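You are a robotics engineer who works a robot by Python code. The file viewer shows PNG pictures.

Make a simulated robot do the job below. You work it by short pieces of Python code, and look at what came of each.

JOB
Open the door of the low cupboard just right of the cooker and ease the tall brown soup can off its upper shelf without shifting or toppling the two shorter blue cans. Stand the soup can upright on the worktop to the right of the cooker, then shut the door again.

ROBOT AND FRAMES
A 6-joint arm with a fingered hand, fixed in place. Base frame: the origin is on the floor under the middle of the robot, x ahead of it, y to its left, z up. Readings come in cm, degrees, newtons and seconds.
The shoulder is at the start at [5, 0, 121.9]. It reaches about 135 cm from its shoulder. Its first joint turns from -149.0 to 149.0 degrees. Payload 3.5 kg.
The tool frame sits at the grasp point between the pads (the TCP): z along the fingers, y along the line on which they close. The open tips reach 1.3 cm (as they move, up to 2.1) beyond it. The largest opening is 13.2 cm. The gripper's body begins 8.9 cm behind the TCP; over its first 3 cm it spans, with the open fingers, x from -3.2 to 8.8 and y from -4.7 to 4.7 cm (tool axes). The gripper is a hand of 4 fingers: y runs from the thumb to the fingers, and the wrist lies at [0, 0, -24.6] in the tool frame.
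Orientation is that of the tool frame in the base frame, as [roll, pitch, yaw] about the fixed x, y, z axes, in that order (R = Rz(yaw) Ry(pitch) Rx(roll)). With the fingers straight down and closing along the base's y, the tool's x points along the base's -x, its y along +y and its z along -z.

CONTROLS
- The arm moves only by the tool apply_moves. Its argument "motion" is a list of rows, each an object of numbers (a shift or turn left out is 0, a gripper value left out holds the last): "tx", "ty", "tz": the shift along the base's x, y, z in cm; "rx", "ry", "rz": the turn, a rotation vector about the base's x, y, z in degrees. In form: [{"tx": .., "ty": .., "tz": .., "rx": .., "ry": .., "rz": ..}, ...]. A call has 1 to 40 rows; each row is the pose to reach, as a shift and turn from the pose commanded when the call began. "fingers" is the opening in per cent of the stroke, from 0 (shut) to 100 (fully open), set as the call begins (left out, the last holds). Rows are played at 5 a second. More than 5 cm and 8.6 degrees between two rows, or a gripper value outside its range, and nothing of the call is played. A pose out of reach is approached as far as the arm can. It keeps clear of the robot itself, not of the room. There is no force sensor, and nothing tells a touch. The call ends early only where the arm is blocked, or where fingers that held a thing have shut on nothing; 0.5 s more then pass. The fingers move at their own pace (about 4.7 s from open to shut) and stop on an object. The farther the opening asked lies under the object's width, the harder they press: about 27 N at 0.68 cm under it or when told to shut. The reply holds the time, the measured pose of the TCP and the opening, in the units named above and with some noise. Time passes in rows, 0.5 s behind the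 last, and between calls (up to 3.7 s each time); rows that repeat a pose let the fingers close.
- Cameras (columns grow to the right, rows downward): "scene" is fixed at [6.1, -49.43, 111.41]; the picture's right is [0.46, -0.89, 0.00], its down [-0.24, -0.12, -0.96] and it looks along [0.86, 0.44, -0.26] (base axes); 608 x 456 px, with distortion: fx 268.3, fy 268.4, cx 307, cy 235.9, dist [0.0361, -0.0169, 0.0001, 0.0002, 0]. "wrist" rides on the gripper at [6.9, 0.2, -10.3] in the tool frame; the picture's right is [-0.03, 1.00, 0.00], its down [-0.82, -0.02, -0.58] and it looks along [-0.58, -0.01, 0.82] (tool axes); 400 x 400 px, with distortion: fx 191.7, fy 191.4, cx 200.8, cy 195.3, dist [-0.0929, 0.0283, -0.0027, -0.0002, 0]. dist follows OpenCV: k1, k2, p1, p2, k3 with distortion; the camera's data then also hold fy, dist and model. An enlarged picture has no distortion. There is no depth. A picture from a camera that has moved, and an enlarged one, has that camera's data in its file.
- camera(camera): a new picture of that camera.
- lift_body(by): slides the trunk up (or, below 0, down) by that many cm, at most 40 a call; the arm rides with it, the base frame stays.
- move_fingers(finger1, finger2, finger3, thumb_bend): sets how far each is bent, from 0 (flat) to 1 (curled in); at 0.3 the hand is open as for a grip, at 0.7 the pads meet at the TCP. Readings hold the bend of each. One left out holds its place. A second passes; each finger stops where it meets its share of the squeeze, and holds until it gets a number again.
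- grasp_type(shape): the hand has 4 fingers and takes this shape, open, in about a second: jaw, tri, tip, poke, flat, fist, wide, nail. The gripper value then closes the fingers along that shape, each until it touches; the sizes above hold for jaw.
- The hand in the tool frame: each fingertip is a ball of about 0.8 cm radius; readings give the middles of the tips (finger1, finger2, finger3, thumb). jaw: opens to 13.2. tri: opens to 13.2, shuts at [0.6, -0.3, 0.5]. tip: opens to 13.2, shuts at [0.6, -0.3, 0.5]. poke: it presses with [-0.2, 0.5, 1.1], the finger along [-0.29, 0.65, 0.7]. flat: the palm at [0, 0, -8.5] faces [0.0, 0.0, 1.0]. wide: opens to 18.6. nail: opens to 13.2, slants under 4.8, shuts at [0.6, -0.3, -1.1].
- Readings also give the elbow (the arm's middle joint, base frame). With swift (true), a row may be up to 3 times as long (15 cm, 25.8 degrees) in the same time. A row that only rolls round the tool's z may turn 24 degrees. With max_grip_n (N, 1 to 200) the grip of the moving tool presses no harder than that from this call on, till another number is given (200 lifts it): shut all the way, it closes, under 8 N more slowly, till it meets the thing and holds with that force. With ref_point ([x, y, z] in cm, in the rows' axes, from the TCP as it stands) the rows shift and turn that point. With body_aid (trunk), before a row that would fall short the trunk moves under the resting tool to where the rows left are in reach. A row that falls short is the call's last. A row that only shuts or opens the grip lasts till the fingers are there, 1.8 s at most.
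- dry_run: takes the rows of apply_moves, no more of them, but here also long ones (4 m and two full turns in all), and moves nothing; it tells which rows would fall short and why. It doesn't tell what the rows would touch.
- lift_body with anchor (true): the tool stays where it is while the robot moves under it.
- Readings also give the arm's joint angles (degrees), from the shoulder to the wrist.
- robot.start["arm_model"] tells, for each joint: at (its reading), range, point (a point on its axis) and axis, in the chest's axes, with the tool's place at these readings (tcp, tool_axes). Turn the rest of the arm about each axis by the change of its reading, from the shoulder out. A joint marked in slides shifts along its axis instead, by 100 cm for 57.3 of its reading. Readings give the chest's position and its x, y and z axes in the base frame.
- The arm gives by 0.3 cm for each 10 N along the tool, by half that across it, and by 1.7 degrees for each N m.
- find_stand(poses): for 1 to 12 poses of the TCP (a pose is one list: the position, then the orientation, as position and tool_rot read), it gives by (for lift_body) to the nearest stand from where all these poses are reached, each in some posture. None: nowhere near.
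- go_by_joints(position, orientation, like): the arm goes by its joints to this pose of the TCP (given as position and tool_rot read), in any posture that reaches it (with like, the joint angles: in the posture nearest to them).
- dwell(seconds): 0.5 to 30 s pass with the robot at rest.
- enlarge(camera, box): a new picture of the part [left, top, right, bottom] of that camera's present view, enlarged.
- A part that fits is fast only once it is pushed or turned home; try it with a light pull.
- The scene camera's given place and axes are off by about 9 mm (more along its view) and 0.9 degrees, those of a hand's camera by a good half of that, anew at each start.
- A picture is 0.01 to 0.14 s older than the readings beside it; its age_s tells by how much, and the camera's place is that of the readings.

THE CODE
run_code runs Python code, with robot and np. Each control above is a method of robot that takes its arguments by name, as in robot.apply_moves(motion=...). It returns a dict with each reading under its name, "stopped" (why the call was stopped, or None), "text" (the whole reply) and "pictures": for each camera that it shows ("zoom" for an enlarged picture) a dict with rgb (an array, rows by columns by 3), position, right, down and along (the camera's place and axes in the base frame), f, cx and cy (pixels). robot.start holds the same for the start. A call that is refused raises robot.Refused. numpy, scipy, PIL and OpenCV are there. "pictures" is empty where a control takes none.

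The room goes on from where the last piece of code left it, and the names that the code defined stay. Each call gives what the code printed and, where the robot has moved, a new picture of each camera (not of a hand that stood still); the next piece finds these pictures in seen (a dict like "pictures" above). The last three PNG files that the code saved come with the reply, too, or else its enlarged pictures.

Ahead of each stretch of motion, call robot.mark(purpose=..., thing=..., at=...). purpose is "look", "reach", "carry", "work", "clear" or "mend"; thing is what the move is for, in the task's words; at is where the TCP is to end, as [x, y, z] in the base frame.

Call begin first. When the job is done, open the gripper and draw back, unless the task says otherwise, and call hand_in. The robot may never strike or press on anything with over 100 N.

Request:
begin()

```text
The code runs in /workdir/runs/start0.
t: 0.0
position: [96.1, 9.78, 97.2]
tool_rot: [180.0, 0.1, -180.0]
grip_width: 13.21
shape: jaw
bend: [0.3, 0.3, 0.3, 0.3]
fingertips: [[1.8, 7.35, 0.54], [-1.84, 7.43, 0.57], [-1.81, -7.38, 0.47], [1.84, -7.36, 0.58]]
joint angles: [-6.1, 0.0, 11.1, 13.8, 0.0, -90.0, -83.9]
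elbow: [86.32, 8.54, 121.85]
trunk travel left (down, up): [-88.4, 8.6]
chest position: [-0.03, 0.05, 121.86]
chest axes: [[1.0, 0.0, 0.0], [0.0, 1.0, 0.0], [0.0, 0.0, 1.0]]
at 0 s; pictures: scene, wrist
```

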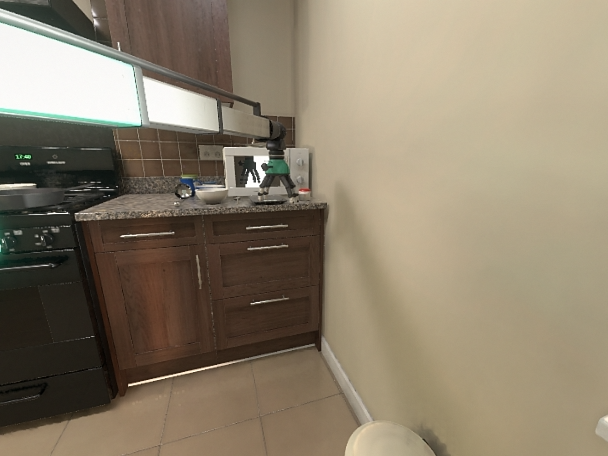

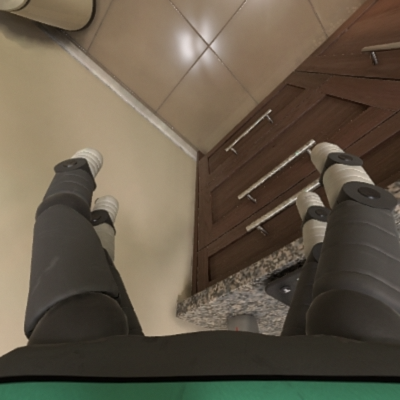

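```python
import json
s=robot.start
for k,v in s.items():
    if k not in('pictures',): print(k, v)
for c,p in s['pictures'].items():
    print(c,{k:v for k,v in p.items() if k!='rgb'})
r=robot.enlarge(camera='scene',box=[60,130,340,410])
print(r['text'],{k:v for k,v in r['pictures']['zoom'].items() if k!='rgb'})
r2=robot.enlarge(camera='scene',box=[60,140,220,260])
r3=robot.enlarge(camera='scene',box=[150,230,240,320])
```

```text
stopped None
text t: 0.0
position: [96.1, 9.78, 97.2]
tool_rot: [180.0, 0.1, -180.0]
grip_width: 13.21
shape: jaw
bend: [0.3, 0.3, 0.3, 0.3]
fingertips: [[1.8, 7.35, 0.54], [-1.84, 7.43, 0.57], [-1.81, -7.38, 0.47], [1.84, -7.36, 0.58]]
joint angles: [-6.1, 0.0, 11.1, 13.8, 0.0, -90.0, -83.9]
elbow: [86.32, 8.54, 121.85]
trunk travel left (down, up): [-88.4, 8.6]
chest position: [-0.03, 0.05, 121.86]
chest axes: [[1.0, 0.0, 0.0], [0.0, 1.0, 0.0], [0.0, 0.0, 1.0]]
t 0.0
position [96.1, 9.78, 97.2]
tool_rot [180.0, 0.1, -180.0]
grip_width 13.21
shape jaw
bend [0.3, 0.3, 0.3, 0.3]
fingertips [[1.8, 7.35, 0.54], [-1.84, 7.43, 0.57], [-1.81, -7.38, 0.47], [1.84, -7.36, 0.58]]
joint angles [-6.1, 0.0, 11.1, 13.8, 0.0, -90.0, -83.9]
elbow [86.32, 8.54, 121.85]
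trunk travel left (down, up) [-88.4, 8.6]
chest position [-0.03, 0.05, 121.86]
chest axes [[1.0, 0.0, 0.0], [0.0, 1.0, 0.0], [0.0, 0.0, 1.0]]
arm_model {'at': [-6.13, 0.01, 11.14, 13.8, -0.01, -90.0, -83.87], 'range': [[-147.0, 147.0], [0.0, 0.0], [0.0, 18.0], [0.0, 18.0], [-164.0, 164.0], [-115.0, 115.0], [-172.0, 172.0]], 'point': [[5.0, 0.0, -11.0], [5.0, 0.0, 0.0], [60.13, 5.92, 0.0], [86.06, 8.71, 0.0], [86.06, 8.71, 0.0], [96.0, 9.78, 0.0], [96.0, 9.78, -6.5]], 'axis': [[0.0, 0.0, -1.0], [0.0, 0.0, 0.0], [0.9943, 0.1068, 0.0], [0.9943, 0.1068, 0.0], [0.9943, 0.1068, 0.0], [0.1068, -0.9943, 0.0001], [0.0, -0.0001, -1.0]], 'slides': [False, False, True, True, False, False, False], 'tcp': [96.0, 9.78, -24.63], 'tool_axes': [[-1.0, 0.0, 0.0], [0.0, 1.0, -0.0001], [0.0, -0.0001, -1.0]]}
scene {'position': array([  6.1 , -49.43, 111.41]), 'right': array([ 0.4557, -0.8901,  0.    ]), 'down': array([-0.2354, -0.1205, -0.9644]), 'along': array([ 0.8585,  0.4395, -0.2645]), 'f': 268.3, 'cx': 307.0, 'cy': 235.9, 'fy': 268.4, 'dist': array([ 0.0361, -0.0169,  0.0001,  0.0002,  0.    ]), 'model': 'radial', 'age_s': 0.085}
wrist {'position': array([ 89.1 ,   9.73, 107.64]), 'right': array([ 0.0243,  0.9997, -0.    ]), 'down': array([ 0.8154, -0.0198,  0.5786]), 'along': array([ 0.5784, -0.0141, -0.8156]), 'f': 191.7, 'cx': 200.8, 'cy': 195.3, 'fy': 191.4, 'dist': array([-0.0929,  0.0283, -0.0027, -0.0002,  0.    ]), 'model': 'radial', 'age_s': 0.024}
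1.64 times; it has an f, cx and cy of its own {'position': array([  6.1 , -49.43, 111.41]), 'right': array([ 0.4557, -0.8901,  0.    ]), 'down': array([-0.2354, -0.1205, -0.9644]), 'along': array([ 0.8585,  0.4395, -0.2645]), 'f': 439.8, 'cx': 475.8, 'cy': 172.5, 'age_s': 0.085}
at 0 s; pictures: 002_zoom.png, 003_zoom.png, 004_zoom.png
```

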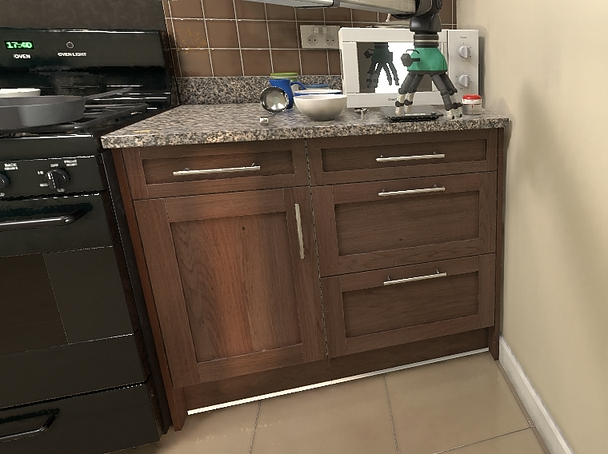

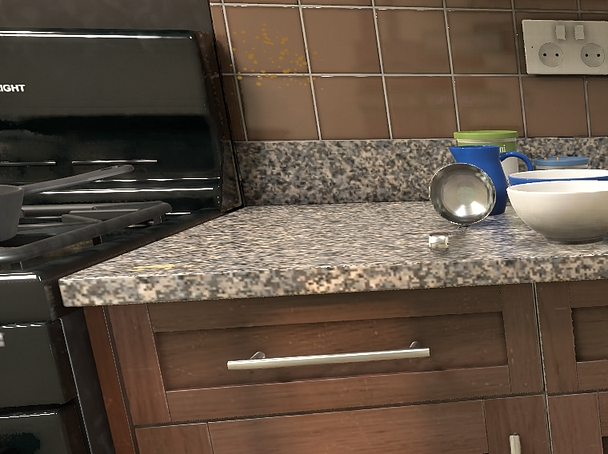

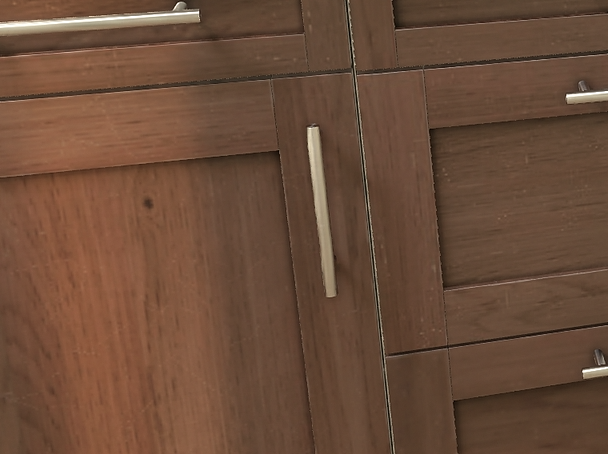

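```python
import cv2
from PIL import Image, ImageDraw
from scipy.spatial.transform import Rotation as Rot
def ray(p,u,v):
    fy=p.get('fy',p['f'])
    if p.get('dist') is not None:
        K=np.array([[p['f'],0,p['cx']],[0,fy,p['cy']],[0,0,1.]])
        x,y=cv2.undistortPoints(np.array([[[u,v]]],float),K,np.array(p['dist'],float))[0,0]
    else: x,y=(u-p['cx'])/p['f'],(v-p['cy'])/fy
    d=x*np.array(p['right'])+y*np.array(p['down'])+np.array(p['along'])
    return np.array(p['position'],float),d/np.linalg.norm(d)
def onz(p,u,v,z):
    o,d=ray(p,u,v); return o+d*(z-o[2])/d[2]
def onplane(p,u,v,P,n):
    o,d=ray(p,u,v); return o+d*((np.array(P)-o)@n)/(d@n)
def proj(p,X):
    X=np.atleast_2d(np.array(X,float))-p['position']
    c=np.stack([X@p['right'],X@p['down'],X@p['along']],1)
    K=np.array([[p['f'],0,p['cx']],[0,p.get('fy',p['f']),p['cy']],[0,0,1.]])
    D=np.array(p['dist'],float) if p.get('dist') is not None else np.zeros(5)
    return cv2.projectPoints(c,np.zeros(3),np.zeros(3),K,D)[0][:,0]
def tri(rays):
    A=np.zeros((3,3));b=np.zeros(3)
    for o,d in rays:
        M=np.eye(3)-np.outer(d,d);A+=M;b+=M@o
    X=np.linalg.solve(A,b)
    return X,[float(np.linalg.norm(np.cross(X-o,d))) for o,d in rays]
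np.set_printoptions(precision=2,suppress=True)
S0=s['pictures']['scene'];W0=s['pictures']['wrist']
Z1=r['pictures']['zoom'];Z2=r2['pictures']['zoom'];Z3=r3['pictures']['zoom']
for uv in [(188,414),(488,351),(176,431),(183,429),(497,360)]:
    print(uv,onz(Z1,*uv,0))
Z4=robot.enlarge(camera='scene',box=[95,330,235,420])['pictures']['zoom']
Z5=robot.enlarge(camera='scene',box=[200,190,340,360])['pictures']['zoom']
WZ=robot.enlarge(camera='wrist',box=[160,0,400,340])['pictures']['zoom']
```

```text
(188, 414) [66.58 84.67  0.  ]
(488, 351) [137.84  12.72   0.  ]
(176, 431) [60.98 81.29  0.  ]
(183, 429) [62.39 80.15  0.  ]
(497, 360) [134.73   7.49   0.  ]
at 0 s; pictures: 005_zoom.png, 006_zoom.png, 007_zoom.png
```

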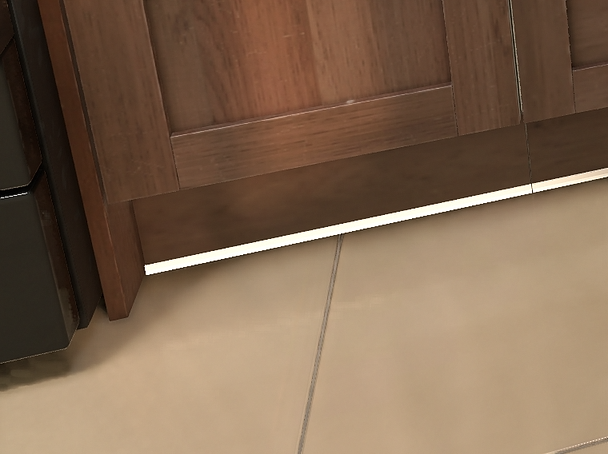

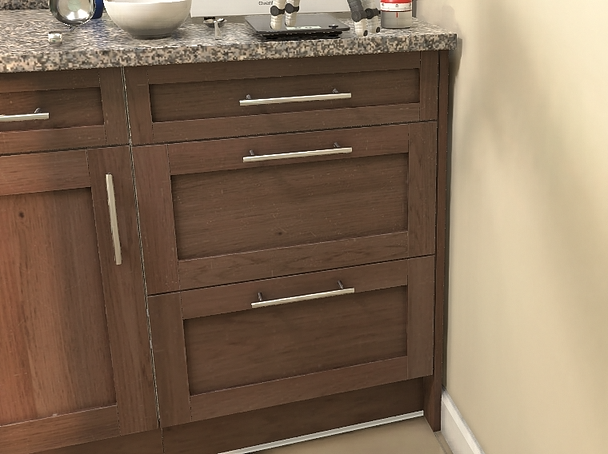

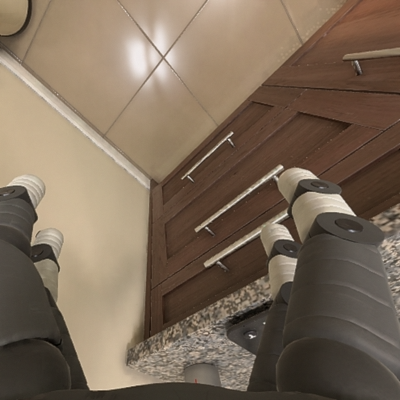

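```python
pairs={'h3L':((251,305),(233,133)),'h3R':((354,290),(182,179)),'h2L':((243,159),(281,167)),'h2R':((352,150),(195,230)),'h1R':((351,95.5),(205,264)),'doorh_low':((118.5,264),(343,57.5)),
'seam_dr':((147,296),(302,89)),'corner':((440,431),(150,187)),'wt_corner_top':((457,35),(127,364))}
th=np.radians(45)
def frame(th):
    n=np.array([np.cos(th),np.sin(th),0]);a=np.array([np.sin(th),-np.cos(th),0]);return a,n
A,N=frame(th);UP=np.array([0,0,1.])
def K(X): X=np.array(X,float); return np.array([X@A,X@N,X[2]])
def B(k): return k[0]*A+k[1]*N+k[2]*UP
for k,(a,b) in pairs.items():
    X,e=tri([ray(Z5,*a),ray(WZ,*b)]);print(k,X,K(X),np.round(e,2))
for uv in [(146,275),(532,194),(108,320),(129,317),(607,177),(68,349),(0,364)]:
    print(uv,K(onz(Z4,*uv,0)))
for nd in (99,100,101):
  print(nd)
  for nm,p,uv in [('doorTL',Z2,(134,427)),('doorTR',Z3,(353,70)),('doorBL',Z4,(105,204)),('doorBR',Z4,(522,125))]:
    print(nm,K(onplane(p,*uv,N*nd,N)))
  for nm,p,uv in [('hT',Z3,(313,126)),('hB',Z3,(331,296)),('wtL',Z2,(59,280)),('wtLb',Z2,(64,307)),('wtR',Z2,(600,255))]:
    print(nm,K(onplane(p,*uv,N*(nd-3.2),N)))
print(K([5,0,0]),K(s['position']),K(S0['position']))
```

```text
h3L [102.43  32.35  41.86] [49.55 95.31 41.86] [0.1 0.1]
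h3R [116.39  18.1   41.75] [69.5  95.1  41.75] [0.23 0.23]
h2L [102.35  31.96  71.07] [49.77 94.98 71.07] [0.04 0.04]
h2R [116.21  17.8   70.84] [69.58 94.76 70.84] [0.21 0.21]
h1R [116.21  17.87  81.23] [69.53 94.81 81.23] [0.29 0.29]
doorh_low [86.35 47.61 53.98] [27.39 94.73 53.98] [0.09 0.09]
seam_dr [91.67 46.95 45.2 ] [31.62 98.02 45.2 ] [0.43 0.43]
corner [137.53   6.96  -1.39] [ 92.33 102.17  -1.39] [1.11 1.11]
wt_corner_top [131.82   3.55  91.09] [90.7  95.72 91.09] [0.29 0.29]
(146, 275) [-12.67 106.61   0.  ]
(532, 194) [ 30.75 106.36   0.  ]
(108, 320) [-14.88 100.61   0.  ]
(129, 317) [-12.75 100.36   0.  ]
(607, 177) [ 40.13 106.54   0.  ]
(68, 349) [-17.82  97.55  -0.  ]
(0, 364) [-24.15  97.6    0.  ]
99
doorTL [-11.9   99.    74.49]
doorTR [30.98 99.   74.42]
doorBL [-12.15  99.    16.3 ]
doorBR [30.89 99.   15.92]
hT [27.31 95.8  70.39]
hB [27.2  95.8  53.54]
wtL [-14.32  95.8   91.77]
wtLb [-14.42  95.8   88.94]
wtR [38.88 95.8  91.68]
100
doorTL [-12.3  100.    74.21]
doorTR [ 30.92 100.    74.13]
doorBL [-12.55 100.    15.56]
doorBR [ 30.83 100.    15.18]
hT [27.22 96.8  70.07]
hB [27.1  96.8  53.08]
wtL [-14.74  96.8   91.62]
wtLb [-14.84  96.8   88.76]
wtR [38.88 96.8  91.53]
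101
doorTL [-12.69 101.    73.92]
doorTR [ 30.85 101.    73.85]
doorBL [-12.94 101.    14.83]
doorBR [ 30.76 101.    14.44]
hT [27.13 97.8  69.74]
hB [27.01 97.8  52.62]
wtL [-15.17  97.8   91.46]
wtLb [-15.27  97.8   88.58]
wtR [38.87 97.8  91.37]
[3.54 3.54 0.  ] [61.04 74.87 97.2 ] [ 39.27 -30.64 111.41]
at 0 s; pictures: none, as the robot has not moved
```

```python
def Rtool(yaw,pitch=0,roll=0):
    # yaw: deg from N toward A ; pitch: deg downward ; camera on top
    y=np.radians(yaw);p=np.radians(pitch)
    h=np.cos(y)*N+np.sin(y)*A
    z=np.cos(p)*h-np.sin(p)*UP
    x=np.sin(p)*h+np.cos(p)*UP
    R=np.stack([x,np.cross(z,x),z],1)
    return R@Rot.from_euler('z',roll,degrees=True).as_matrix()
def eul(R): return Rot.from_matrix(R).as_euler('xyz',degrees=True)
def Rof(e): return Rot.from_euler('xyz',e,degrees=True).as_matrix()
def row(P0,R0,P,R):
    d=np.array(P)-P0;rv=Rot.from_matrix(R@R0.T).as_rotvec(degrees=True)
    return dict(tx=float(d[0]),ty=float(d[1]),tz=float(d[2]),rx=float(rv[0]),ry=float(rv[1]),rz=float(rv[2]))
AM=s['arm_model']
def fk(q,h):
    T=np.eye(4)
    for i in range(7):
        ax=np.array(AM['axis'][i],float);pt=np.array(AM['point'][i],float);dq=q[i]-AM['at'][i]
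        M=np.eye(4)
        if np.linalg.norm(ax)>0:
            ax/=np.linalg.norm(ax)
            if AM['slides'][i]: M[:3,3]=ax*dq*100/57.3
            else:
                R=Rot.from_rotvec(ax*np.radians(dq)).as_matrix();M[:3,:3]=R;M[:3,3]=pt-R@pt
        T=T@M
    return T[:3,:3]@np.array(AM['tcp'])+T[:3,3]+[0,0,h],T[:3,:3]@np.array(AM['tool_axes']).T
print(fk(s['joint angles'],121.86))
P0=np.array(s['position']);R0=Rof(s['tool_rot'])
for m in ([dict(tz=-3)],[dict(tz=-10)],[dict(tz=-30)]):
    print(robot.dry_run(motion=m)['text'])
Rp=Rtool(-15);Pp=B([27.3,95,62.3])-14*Rp[:,2]
print(Pp,eul(Rp))
print(robot.dry_run(motion=[row(P0,R0,Pp,Rp)])['text'])
print(robot.find_stand(poses=[list(Pp)+list(eul(Rp))])['text'])
robot.enlarge(camera='scene',box=[180,70,340,220]);robot.enlarge(camera='scene',box=[0,0,300,225]);robot.enlarge(camera='scene',box=[0,200,200,440])
```

```text
(array([95.94,  9.73, 97.23]), array([[-1., -0., -0.],
       [-0.,  1.,  0.],
       [ 0.,  0., -1.]]))
would fall short: row 1 (row 1: the arm can't take that pose from this posture; short by 3.0 cm and 0.0 degrees; no clear posture reaches the last pose from here; with body_aid the robot looks for a place from which the rows are in reach)
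fingertips at the last pose, as now bent (base frame): [[94.2, 17.2, 93.8], [97.8, 17.2, 93.8], [97.8, 2.4, 93.8], [94.2, 2.4, 93.8]]
would fall short: row 1 (row 1: the arm can't take that pose from this posture; short by 9.9 cm and 0.0 degrees; the last pose is in reach with the trunk moved by -10.0 cm; with body_aid the robot looks for a place from which the rows are in reach)
fingertips at the last pose, as now bent (base frame): [[94.2, 17.2, 86.8], [97.8, 17.2, 86.8], [97.8, 2.4, 86.8], [94.2, 2.4, 86.8]]
would fall short: row 1 (row 1: the arm can't take that pose from this posture; short by 29.9 cm and 0.0 degrees; the last pose is in reach with the trunk moved by -30.0 cm; with body_aid the robot looks for a place from which the rows are in reach)
fingertips at the last pose, as now bent (base frame): [[94.2, 17.2, 66.8], [97.8, 17.2, 66.8], [97.8, 2.4, 66.8], [94.2, 2.4, 66.8]]
solution.py:74: UserWarning: Gimbal lock detected. Setting third angle to zero since it is not possible to uniquely determine all angles.
[79.48 35.75 62.3 ] [-120.  -90.    0.]
would fall short: row 1 (row 1: the arm can't take that pose from this posture; short by 46.5 cm and 138.0 degrees; no clear posture reaches the last pose from here; with body_aid the robot looks for a place from which the rows are in reach)
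fingertips at the last pose, as now bent (base frame): [[86.0, 32.5, 64.2], [86.0, 32.5, 60.6], [73.2, 39.9, 60.6], [73.2, 39.9, 64.2]]
by: None
at 0 s; pictures: scene, wrist, 013_zoom.png, 014_zoom.png, 015_zoom.png
```

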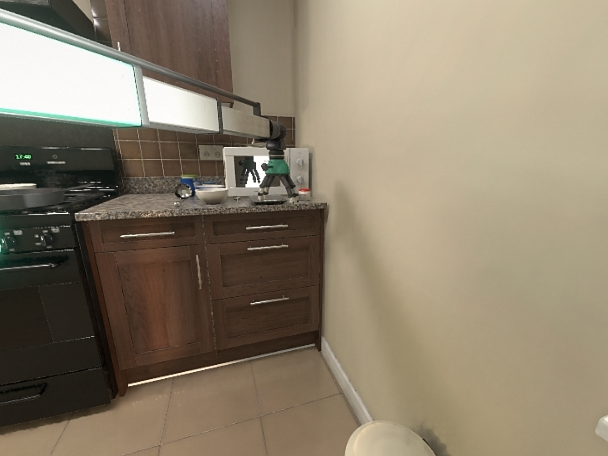

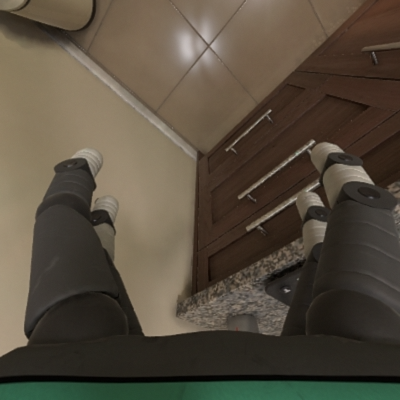

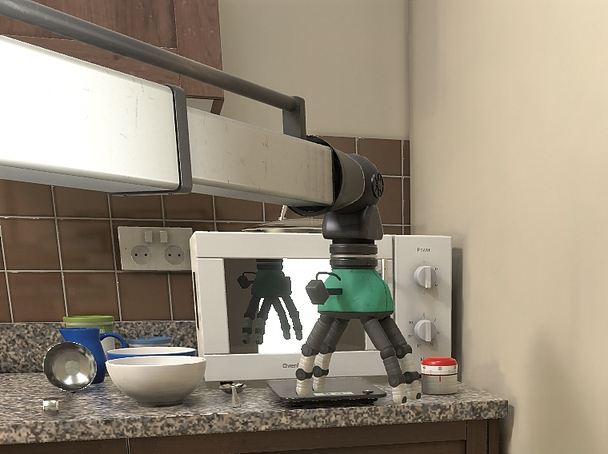

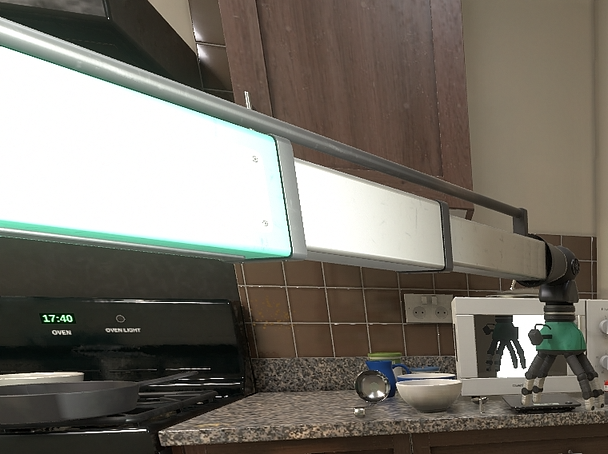

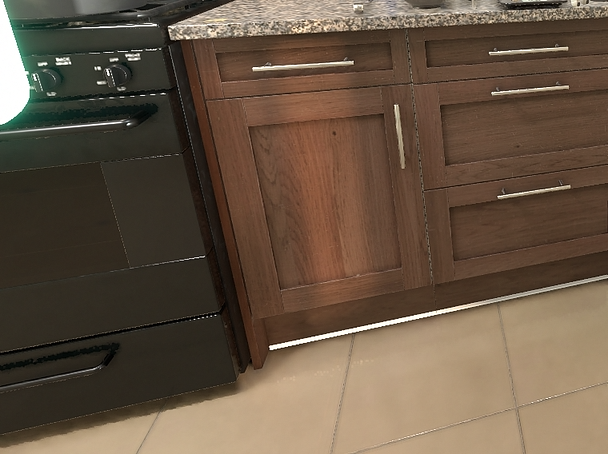

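```python
import warnings;warnings.filterwarnings('ignore')
L=24.63;AX=np.array([5.,0,0])
def ikh(P,psi):
    # level hand, camera on top
    W=np.array(P)-L*Rtool(psi)[:,2];d=W-AX;rad=np.hypot(d[0],d[1]);az=np.degrees(np.arctan2(d[1],d[0]))
    e=(rad-48.0)*.573/2
    return np.array([-az,0.01,e,e,90,psi-(45-az),0]),rad
H=121.86
Pc,Rc=fk(AM['at'],H)
def rows_of(poses): return [row(Pc,Rc,P,R) for P,R in poses]
def steps(poses):
    pp=[(Pc,Rc)]+list(poses)
    return max(np.linalg.norm(b[0]-a[0]) for a,b in zip(pp,pp[1:])),max(np.degrees(Rot.from_matrix(b[1]@a[1].T).magnitude()) for a,b in zip(pp,pp[1:]))
def ease(n,f=0.2):
    t=(np.arange(n)+.5)/n;v=np.minimum(1,np.minimum(t,1-t)/f);return np.cumsum(v)/v.sum()
psi=3
Pp=B([27.3,95,H])-13*Rtool(psi)[:,2]
q1,rad=ikh(Pp,psi);print(q1,rad,fk(q1,H),Pp,Rtool(psi))
q0=np.array(AM['at'])
poses=[fk(q0+(q1-q0)*t,H) for t in ease(28,.15)]
poses[-1]=(Pp,Rtool(psi))
print(steps(poses));print(np.array([K(p[0]) for p in poses[::3]]))
print(robot.dry_run(motion=rows_of(poses))['text'])
```

```text
[-22.98   0.01   2.9    2.9   90.   -19.02   0.  ] 58.126842067812156 (array([ 76.82,  39.17, 121.86]), array([[ 0.  ,  0.67,  0.74],
       [-0.  , -0.74,  0.67],
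       [ 1.  , -0.  ,  0.  ]])) [ 76.82  39.17 121.86] [[ 0.    0.67  0.74]
 [ 0.   -0.74  0.67]
 [ 1.    0.    0.  ]]
(np.float64(2.729950389362943), np.float64(7.447617866948316))
[[ 60.7   74.99  97.23]
 [ 56.7   77.81  97.54]
 [ 49.99  81.99  99.27]
 [ 43.66  85.19 102.29]
 [ 38.1   87.18 106.24]
 [ 33.58  87.88 110.64]
 [ 30.23  87.31 114.96]
 [ 28.05  85.61 118.66]
 [ 26.88  83.13 121.21]
 [ 26.62  82.02 121.86]]
every row is in reach
fingertips at the last pose, as now bent (base frame): [[82.1, 34.0, 123.7], [82.1, 34.0, 120.1], [72.2, 45.0, 120.1], [72.2, 45.0, 123.7]]
at 0 s; pictures: scene, wrist
```

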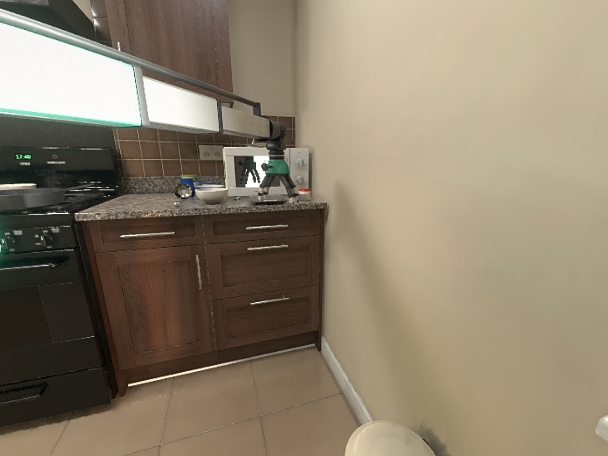

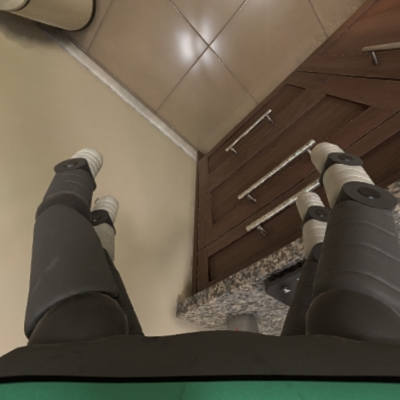

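```python
def show(r):
    R=Rof(r['tool_rot']);z=K(R[:,2])
    print('stopped',r['stopped'],'| K',K(r['position']),'yaw %.1f pitch %.1f roll %.1f'%(np.degrees(np.arctan2(z[0],z[1])),-np.degrees(np.arcsin(z[2])),np.degrees(np.arcsin(R[2,1]))),'| cmd',K(Pc),'grip',r['grip_width'],'q',r['joint angles'],'chest',r['chest position'][2]);print('  tips',r['fingertips'],r['bend'])
def play(poses,**kw):
    global Pc,Rc
    r=robot.apply_moves(motion=rows_of(poses),**kw)
    if r['stopped'] is None: Pc,Rc=np.array(poses[-1][0]),poses[-1][1]
    else: print(r['text'])
    show(r);return r
def lift(by):
    global Pc,H
    r=robot.lift_body(by=float(by))
    if r['stopped'] is None: Pc=Pc+by*UP;H+=by
    else: print(r['text'])
    show(r);return r
robot.mark(purpose='reach',thing='handle of the cupboard door',at=[float(v) for v in B([27.3,95,62.3])])
r=play(poses,fingers=36)
W1=r['pictures']['wrist'];S1=r['pictures']['scene']
print(r['text'])
```

```text
stopped None | K [ 26.74  81.9  121.91] yaw 3.1 pitch 0.0 roll 0.1 | cmd [ 26.62  82.02 121.86] grip 4.69 q [-22.9, 0.0, 1.7, 4.0, 89.9, -19.0, 0.0] chest 121.86
  tips [[1.74, 3.12, 0.53], [-1.76, 3.16, 0.49], [-1.84, -3.24, 0.46], [1.84, -3.26, 0.51]] [0.56, 0.56, 0.56, 0.56]
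Traceback (most recent call last):
  File "code6", line 19, in <module>
    W1=r['pictures']['wrist'];S1=r['pictures']['scene']
       ~~~~~~~~~~~~~^^^^^^^^^
KeyError: 'wrist'
at 6 s; pictures: scene, wrist
```

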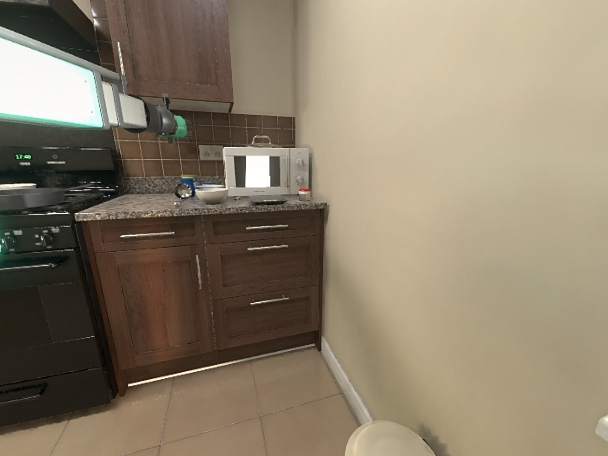

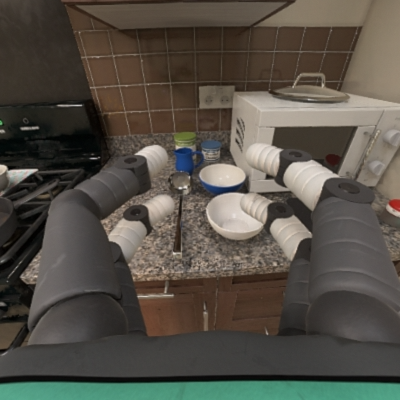

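```python
W1=seen['wrist'];S1=seen['scene']
def cam(c): return robot.camera(camera=c)['pictures'][c]
def zoom(c,box): return robot.enlarge(camera=c,box=[int(b) for b in box])['pictures']['zoom']
W1z=zoom('wrist',[0,110,260,370])
lift(-40)
W2=cam('wrist');W2z=zoom('wrist',[110,130,290,310])
lift(62.3-H)
W3=cam('wrist');W3z=zoom('wrist',[110,30,290,210])
```

```text
stopped None | K [26.7  82.   81.84] yaw 2.9 pitch 0.2 roll 0.1 | cmd [26.62 82.02 81.86] grip 4.69 q [-22.9, 0.0, 1.7, 4.0, 89.5, -19.0, 0.3] chest 81.88
  tips [[1.74, 3.12, 0.53], [-1.76, 3.16, 0.49], [-1.84, -3.24, 0.46], [1.84, -3.26, 0.51]] [0.56, 0.56, 0.56, 0.56]
stopped None | K [26.69 82.08 62.3 ] yaw 3.1 pitch 0.1 roll 0.2 | cmd [26.62 82.02 62.3 ] grip 4.69 q [-22.9, 0.0, 1.7, 4.0, 89.8, -19.0, 0.0] chest 62.32
  tips [[1.74, 3.12, 0.53], [-1.76, 3.16, 0.49], [-1.84, -3.24, 0.46], [1.84, -3.26, 0.51]] [0.56, 0.56, 0.56, 0.56]
at 14 s; pictures: scene, wrist, 021_zoom.png, 024_zoom.png, 027_zoom.png
```

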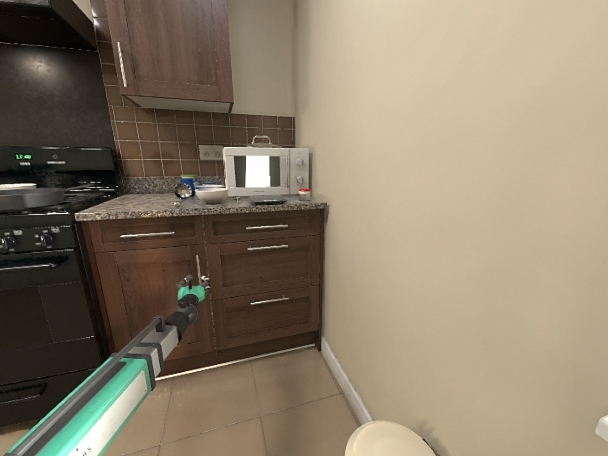

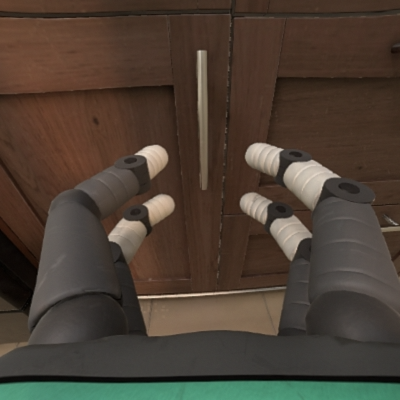

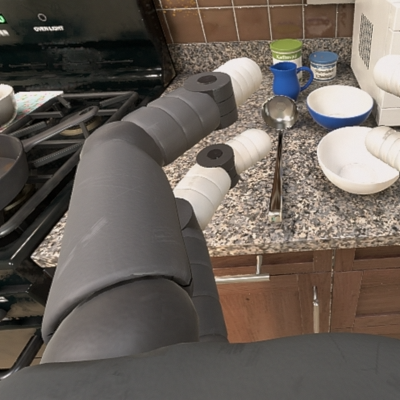

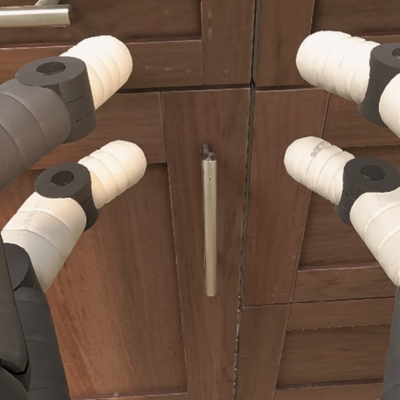

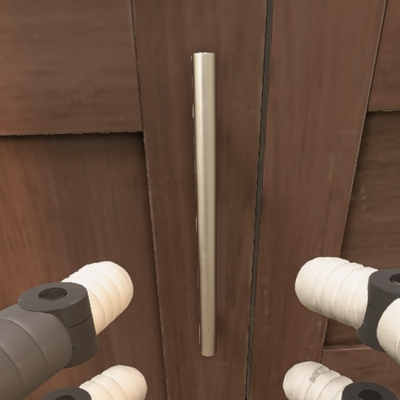

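```python
for nm,rs in {'top front':[(W2z,208.8,160),(W3z,204,52.5)],'top3':[(W2z,208.8,160),(W3z,204,52.5),(W1z,315.5,305)],'bot front':[(W2z,211,296),(W3z,208,356)],'botW0':[(W2z,211,295),(W3z,208,355),(WZ,343,57.5)],
  'doorTR':[(W2z,250,89),(W3,230.5,13.5)],'drawer seam':[(W2z,243,306),(W3,222.5,215)],'botS':[(W2z,211,296),(W3z,208,356),(Z3,331,297)],'topS':[(W2z,208.8,160),(W3z,204,52.5),(Z3,313,127)]}.items():
    X,e=tri([ray(*a) for a in rs]);print(nm,K(X),np.round(e,2))
tips=np.array([[1.8,3.15,.5],[-1.8,3.15,.5],[-1.8,-3.25,.5],[1.8,-3.25,.5]])
print(proj(W3z,Pc+tips@Rc.T))
print(K(W3['position']),Rc.T@(W3['position']-Pc),Rc.T@W3['right'],Rc.T@W3['along'])
Image.fromarray(W2['rgb']).resize((1000,1000),Image.LANCZOS).save('w2.png')
Image.fromarray(W1['rgb']).resize((1000,1000),Image.LANCZOS).save('w1.png')
Z6=zoom('scene',[150,240,250,330])
print(proj(Z6,Pc+tips@Rc.T))
Image.fromarray(Z6['rgb']).save('z6.png')
```

```text
top front [27.66 95.03 70.5 ] [0.06 0.06]
top3 [27.62 95.02 70.5 ] [0.1  0.02 0.08]
bot front [27.63 94.95 53.67] [0.08 0.08]
botW0 [27.59 94.7  54.03] [0.15 0.1  0.07]
doorTR [31.15 99.12 74.06] [0.08 0.08]
drawer seam [31.58 99.47 44.51] [0.24 0.24]
botS [27.51 94.68 53.94] [0.21 0.08 0.21]
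topS [27.57 94.94 70.54] [0.15 0.06 0.18]
[[305.61 295.65]
 [292.52 390.1 ]
 [110.45 393.34]
 [ 91.78 300.17]]
[26.25 71.58 69.32] [  7.02   0.18 -10.44] [-0.02  1.    0.  ] [-0.58 -0.01  0.82]
[[317.33 195.05]
 [321.71 234.63]
 [239.63 243.48]
 [234.5  203.41]]
at 14 s; pictures: w2.png, w1.png, z6.png
```

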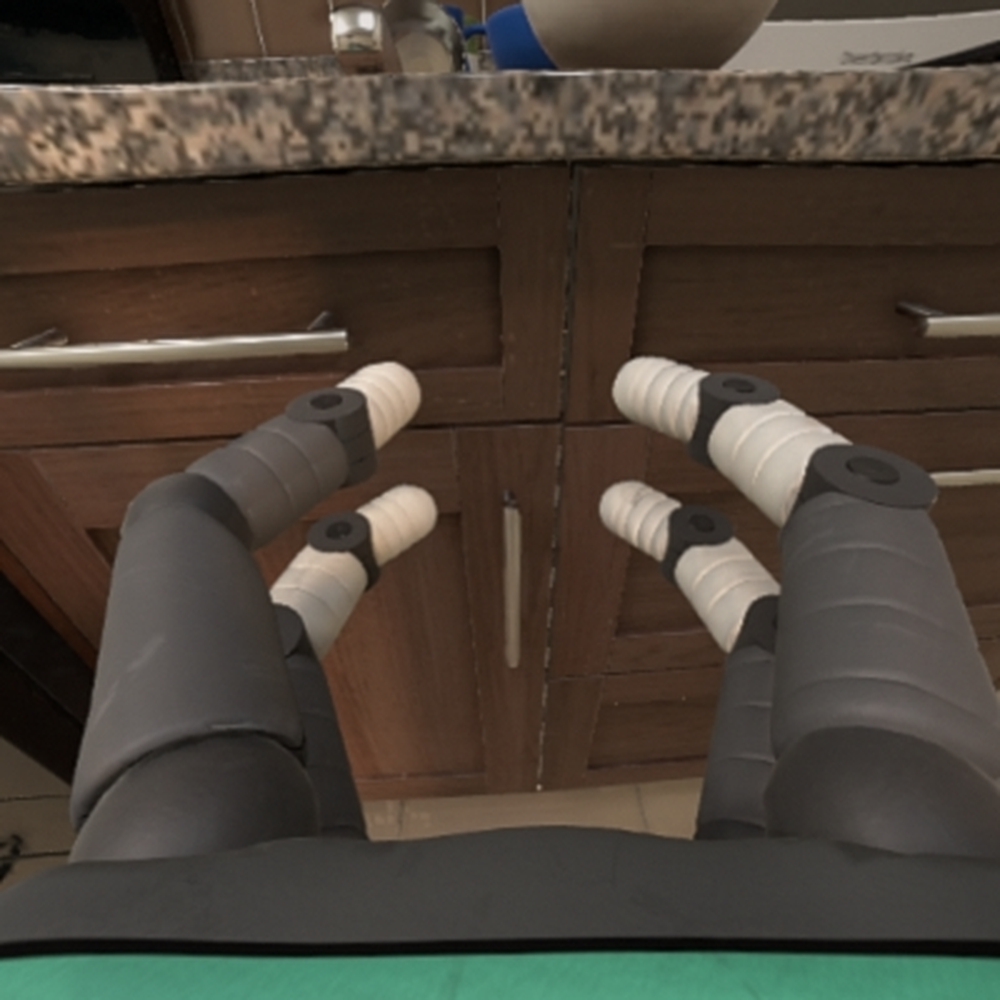

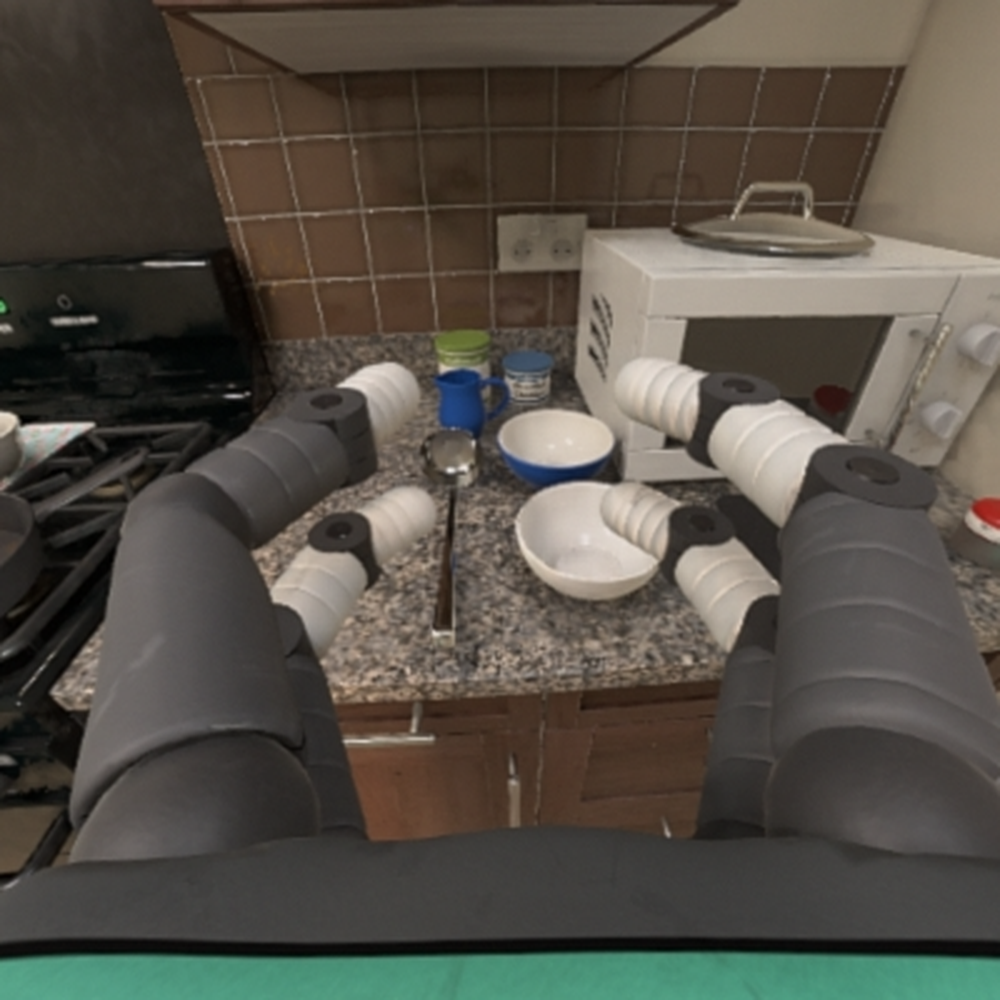

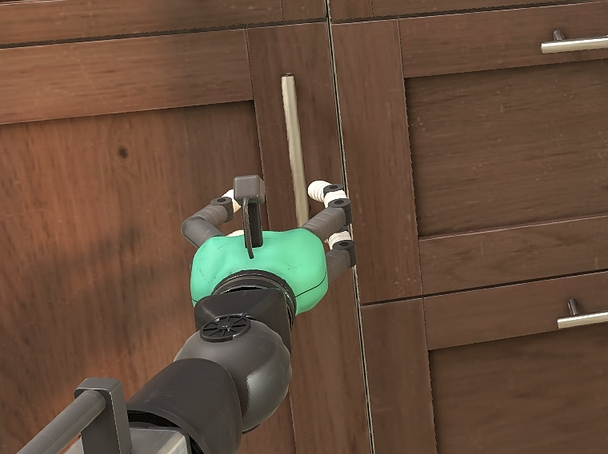

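```python
def line(P1,psi0,psi1,n,f=.3,P0=None):
    P0=Pc if P0 is None else P0
    return [(P0+(np.array(P1)-P0)*t,Rtool(psi0+(psi1-psi0)*t)) for t in ease(n,f)]
G=B([27.2,95.3,H])
robot.mark(purpose='reach',thing='handle of the cupboard door',at=[float(v) for v in G])
r=play(line(G,3,3,8))
W4=cam('wrist');W4z=zoom('wrist',[110,70,300,260])
print(proj(W4z,[B([27.65,95.6,z]) for z in (64.1,60.5,53.7)]))
r=play([(Pc,Rc)]*2,fingers=0)
W5z=zoom('wrist',[110,70,300,260])
Z7=zoom('scene',[150,240,250,330])
```

```text
stopped None | K [27.33 95.13 62.34] yaw 3.0 pitch 0.1 roll 0.2 | cmd [27.2 95.3 62.3] grip 4.69 q [-26.5, 0.0, 5.4, 7.6, 89.6, -15.4, 0.2] chest 62.32
  tips [[1.74, 3.12, 0.53], [-1.76, 3.16, 0.49], [-1.84, -3.24, 0.46], [1.84, -3.26, 0.51]] [0.56, 0.56, 0.56, 0.56]
[[203.86 198.75]
 [204.11 288.92]
 [204.42 402.09]]
stopped None | K [27.17 95.32 62.31] yaw 3.1 pitch 0.1 roll 0.2 | cmd [27.2 95.3 62.3] grip 0.46 q [-26.6, 0.0, 5.4, 7.7, 89.7, -15.3, 0.1] chest 62.32
  tips [[1.81, 0.51, 0.14], [-1.83, 0.63, 0.34], [-1.72, -0.29, 0.1], [1.82, -0.45, 0.34]] [0.72, 0.71, 0.73, 0.7]
at 18 s; pictures: scene, wrist, 032_zoom.png, 034_zoom.png, 035_zoom.png
```

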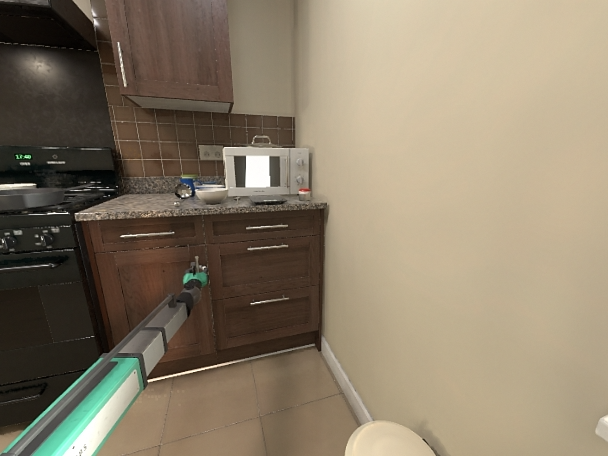

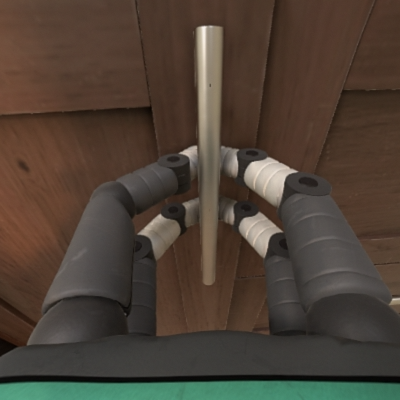

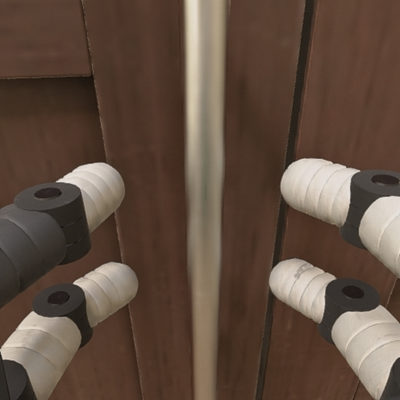

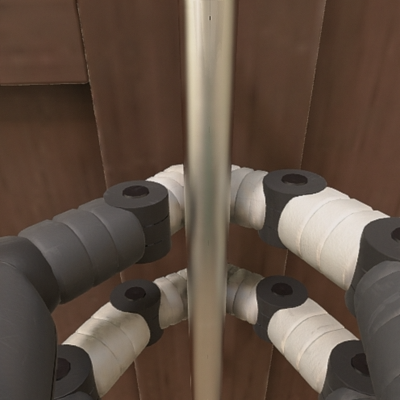

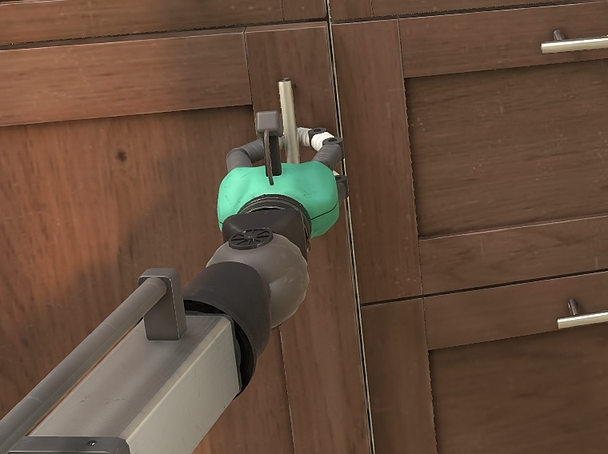

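```python
W5=seen['wrist']
print(K(onz(W5,209,26,70.5)),K(onz(W5,209,285,53.7)))
o,d1=ray(W5,209,26);o,d2=ray(W5,209,285)
t1=d1[2]/(d1@N);t2=d2[2]/(d2@N);print('bar front n',K(o)[1]+16.83/(t1-t2))
HG=np.array([-11.9,99.6]);BAR0=np.array([27.2,95.55])
def doorpt(p,phi,hg=None):
    hg=HG if hg is None else hg
    c,s_=np.cos(np.radians(phi)),np.sin(np.radians(phi));d=np.array(p[:2])-hg
    return hg+np.array([c*d[0]+s_*d[1],-s_*d[0]+c*d[1]])
from scipy.interpolate import PchipInterpolator
psi_of=PchipInterpolator([0,2,20,40,50,60,72,88],[2,3,23,44,53.5,60,65,68])
def doorpose(phi,off=1.2,psi=None):
    ps=float(psi_of(phi)) if psi is None else psi
    R=Rtool(ps);b=doorpt(BAR0,phi);return B([b[0],b[1],H])+off*R[:,2],R
for phi in (2,10,20,30,35,40,45,50,55,60,70,80,85,88):
    P,R=doorpose(phi);q,rad=ikh(P,float(psi_of(phi)));print(phi,K(P),q[[0,5]],round(rad,1))
poses=[doorpose(2+(45-2)*t) for t in ease(20,.25)]
print(steps(poses));print(robot.dry_run(motion=rows_of(poses))['text'])
```

```text
[27.63 94.72 70.5 ] [27.54 93.5  53.7 ]
bar front n 93.59787271978195
2 [27.1  95.39 62.3 ] [-26.68 -15.32] 70.8
10 [26.13 90.   62.3 ] [-28.88  -5.37] 64.8
20 [23.93 83.53 62.3 ] [-34.36  12.36] 58.3
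30 [20.6  77.54 62.3 ] [-41.37  30.09] 53.6
35 [18.56 74.79 62.3 ] [-45.5   39.44] 52.1
40 [16.28 72.23 62.3 ] [-49.89  48.89] 51.2
45 [13.79 69.88 62.3 ] [-54.44  58.46] 50.9
50 [11.1  67.76 62.3 ] [-58.87  67.37] 51.1
55 [ 8.22 65.9  62.3 ] [-63.08  75.16] 51.5
60 [ 5.18 64.31 62.3 ] [-67.11  82.11] 52.3
70 [-1.25 61.99 62.3 ] [-74.45  93.86] 54.9
80 [-7.99 60.86 62.3 ] [-80.65 102.56] 58.7
85 [-11.42  60.75  62.3 ] [-83.25 105.98] 61.0
88 [-13.47  60.83  62.3 ] [-84.65 107.65] 62.4
(np.float64(1.9654180023774837), np.float64(3.6404236761921727))
every row is in reach
fingertips at the last pose, as now bent (base frame): [[59.3, 39.0, 64.1], [59.4, 38.9, 60.5], [59.3, 39.8, 60.5], [59.5, 40.0, 64.1]]
at 18 s; pictures: scene, wrist
```

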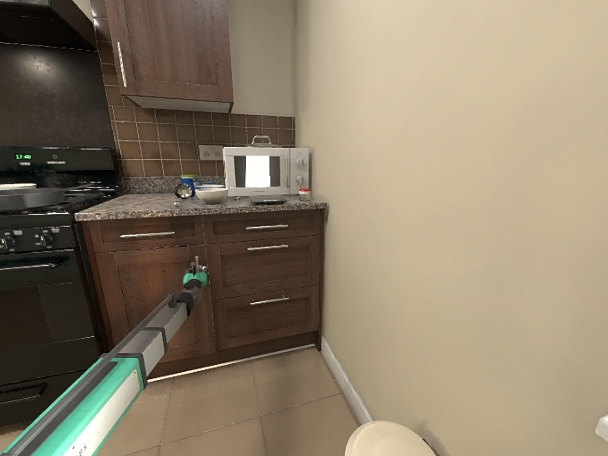

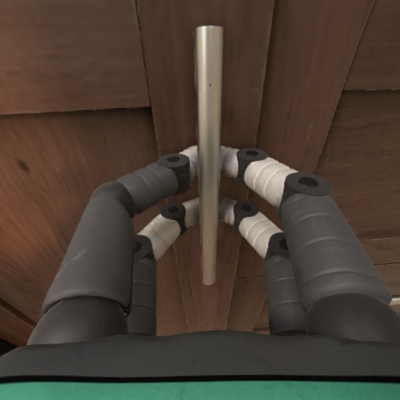

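```python
robot.mark(purpose='work',thing='cupboard door (pull open)',at=[float(v) for v in doorpose(86)[0]])
r=play(poses)
W6=cam('wrist');Z8=zoom('scene',[70,220,250,420])
```

```text
t: 22.2
position: [60.66, 39.61, 62.27]
tool_rot: [153.9, -89.8, 24.1]
grip_width: 0.0
shape: jaw
bend: [0.71, 0.71, 0.72, 0.71]
fingertips: [[1.8, 0.54, 0.43], [-1.8, 0.64, 0.36], [-1.75, -0.44, 0.5], [1.77, -0.55, 0.43]]
joint angles: [-52.6, 0.0, 0.1, 1.6, 90.3, 54.6, -0.2]
elbow: [29.97, 32.48, 62.54]
joints allow a turn about the tool's z of: [170.0, -170.0]
trunk travel left (down, up): [-28.9, 68.1]
chest position: [0.01, 0.07, 62.32]
chest axes: [[1.0, 0.0, 0.0], [0.0, 1.0, 0.0], [0.0, 0.0, 1.0]]
stopped in row 18: the held thing left the tool; the commanded pose is now the measured one
stopped stopped in row 18: the held thing left the tool; the commanded pose is now the measured one | K [14.88 70.9  62.27] yaw 47.0 pitch 0.2 roll 0.1 | cmd [27.2 95.3 62.3] grip 0.0 q [-52.6, 0.0, 0.1, 1.6, 90.3, 54.6, -0.2] chest 62.32
  tips [[1.8, 0.54, 0.43], [-1.8, 0.64, 0.36], [-1.75, -0.44, 0.5], [1.77, -0.55, 0.43]] [0.71, 0.71, 0.72, 0.71]
at 22 s; pictures: scene, wrist, 041_zoom.png
```

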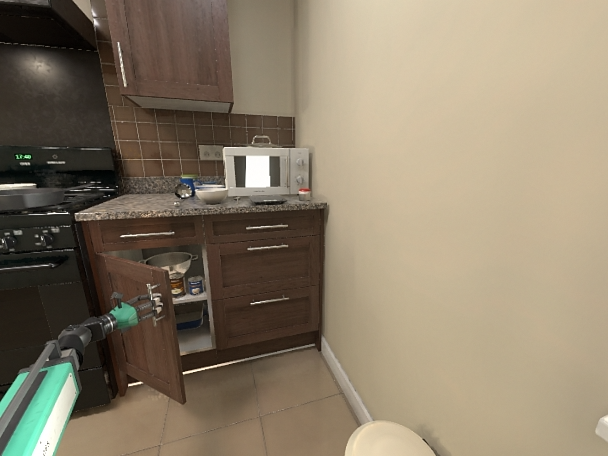

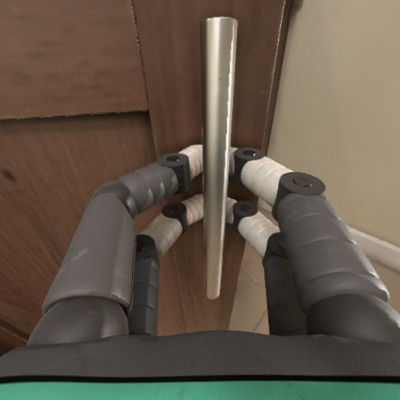

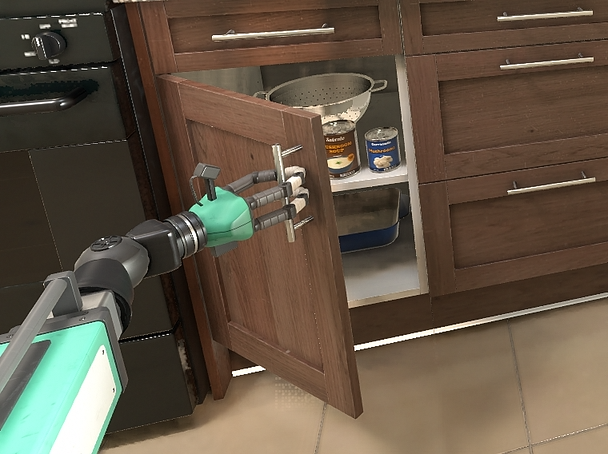

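```python
Pc=np.array(r['position']);Rc=Rof(r['tool_rot'])
def bar_in_tool(W,top,bot,P,R):
    o,d1=ray(W,*top);o,d2=ray(W,*bot)
    o=R.T@(o-P);d1=R.T@d1;d2=R.T@d2
    dist=16.83/(d1[0]/d1[2]-d2[0]/d2[2])
    y=o[1]+dist*(d1[1]/d1[2]+d2[1]/d2[2])/2-0.43
    return np.array([0,y,o[2]+dist+0.55])
b=bar_in_tool(W6,(219,17),(213,299),Pc,Rc);print(b,K(Pc+Rc@b))
b0=bar_in_tool(W5,(209,26),(209,285),G,Rtool(3));print(b0,K(G+Rtool(3)@b0))
p1=K(Pc+Rc@b)[:2];p0=K(G+Rtool(3)@b0)[:2]
for hg in [(-11.9,99.6),(-11.9,99),(-11,99),(-11,99.6),(-12.3,99),(-11.9,98.6)]:
    hg=np.array(hg);print(hg,np.linalg.norm(p0-hg),np.linalg.norm(p1-hg),np.degrees(np.arctan2(*(BAR0-hg)[::-1])-np.arctan2(*(p1-hg)[::-1])))
for nm,p,uv,z in [('TL',Z2,(134,427),74.4),('TR',Z3,(353,70),74.4),('BL',Z4,(105,204),16.1),('BR',Z4,(522,125),16.1),('TL',Z8,(159,75),74.4),('TRo',Z8,(310,118.5),74.4),('TRi',Z8,(321,115),74.4),('BRo',Z8,(356,418),16.1),('BRi',Z8,(363,411),16.1),('BL',Z8,(213,339),16.1)]:
    print(nm,K(onz(p,*uv,z)))
Z9=zoom('scene',[140,240,220,310])
```

```text
[ 0.    0.43 -2.47] [13.37 68.91 62.28]
[ 0.   -0.   -1.13] [27.14 94.17 62.3 ]
[-11.9  99.6] 39.41204546571533 39.75696141280435 44.61784694657383
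[-11.9  99. ] 39.333873015991145 39.29562788485433 44.93293046618494
[-11  99] 38.4408424435855 38.72295645700344 45.83456782717629
[-11.   99.6] 38.520827212380325 39.19103171243719 45.49533246395844
[-12.3  99. ] 39.73087645173217 39.554060606494694 44.54003010532313
[-11.9  98.6] 39.28676272659514 38.99016924288427 45.137024837442226
TL [-12.03  99.32  74.4 ]
TR [30.98 99.06 74.4 ]
BL [-12.26  99.27  16.1 ]
BR [30.91 98.75 16.1 ]
TL [-11.44  99.25  74.4 ]
TRo [18.71 68.04 74.4 ]
TRi [20.09 69.04 74.4 ]
BRo [18.59 69.31 16.1 ]
BRi [19.64 70.52 16.1 ]
BL [-12.02  99.39  16.1 ]
at 22 s; pictures: 043_zoom.png
```

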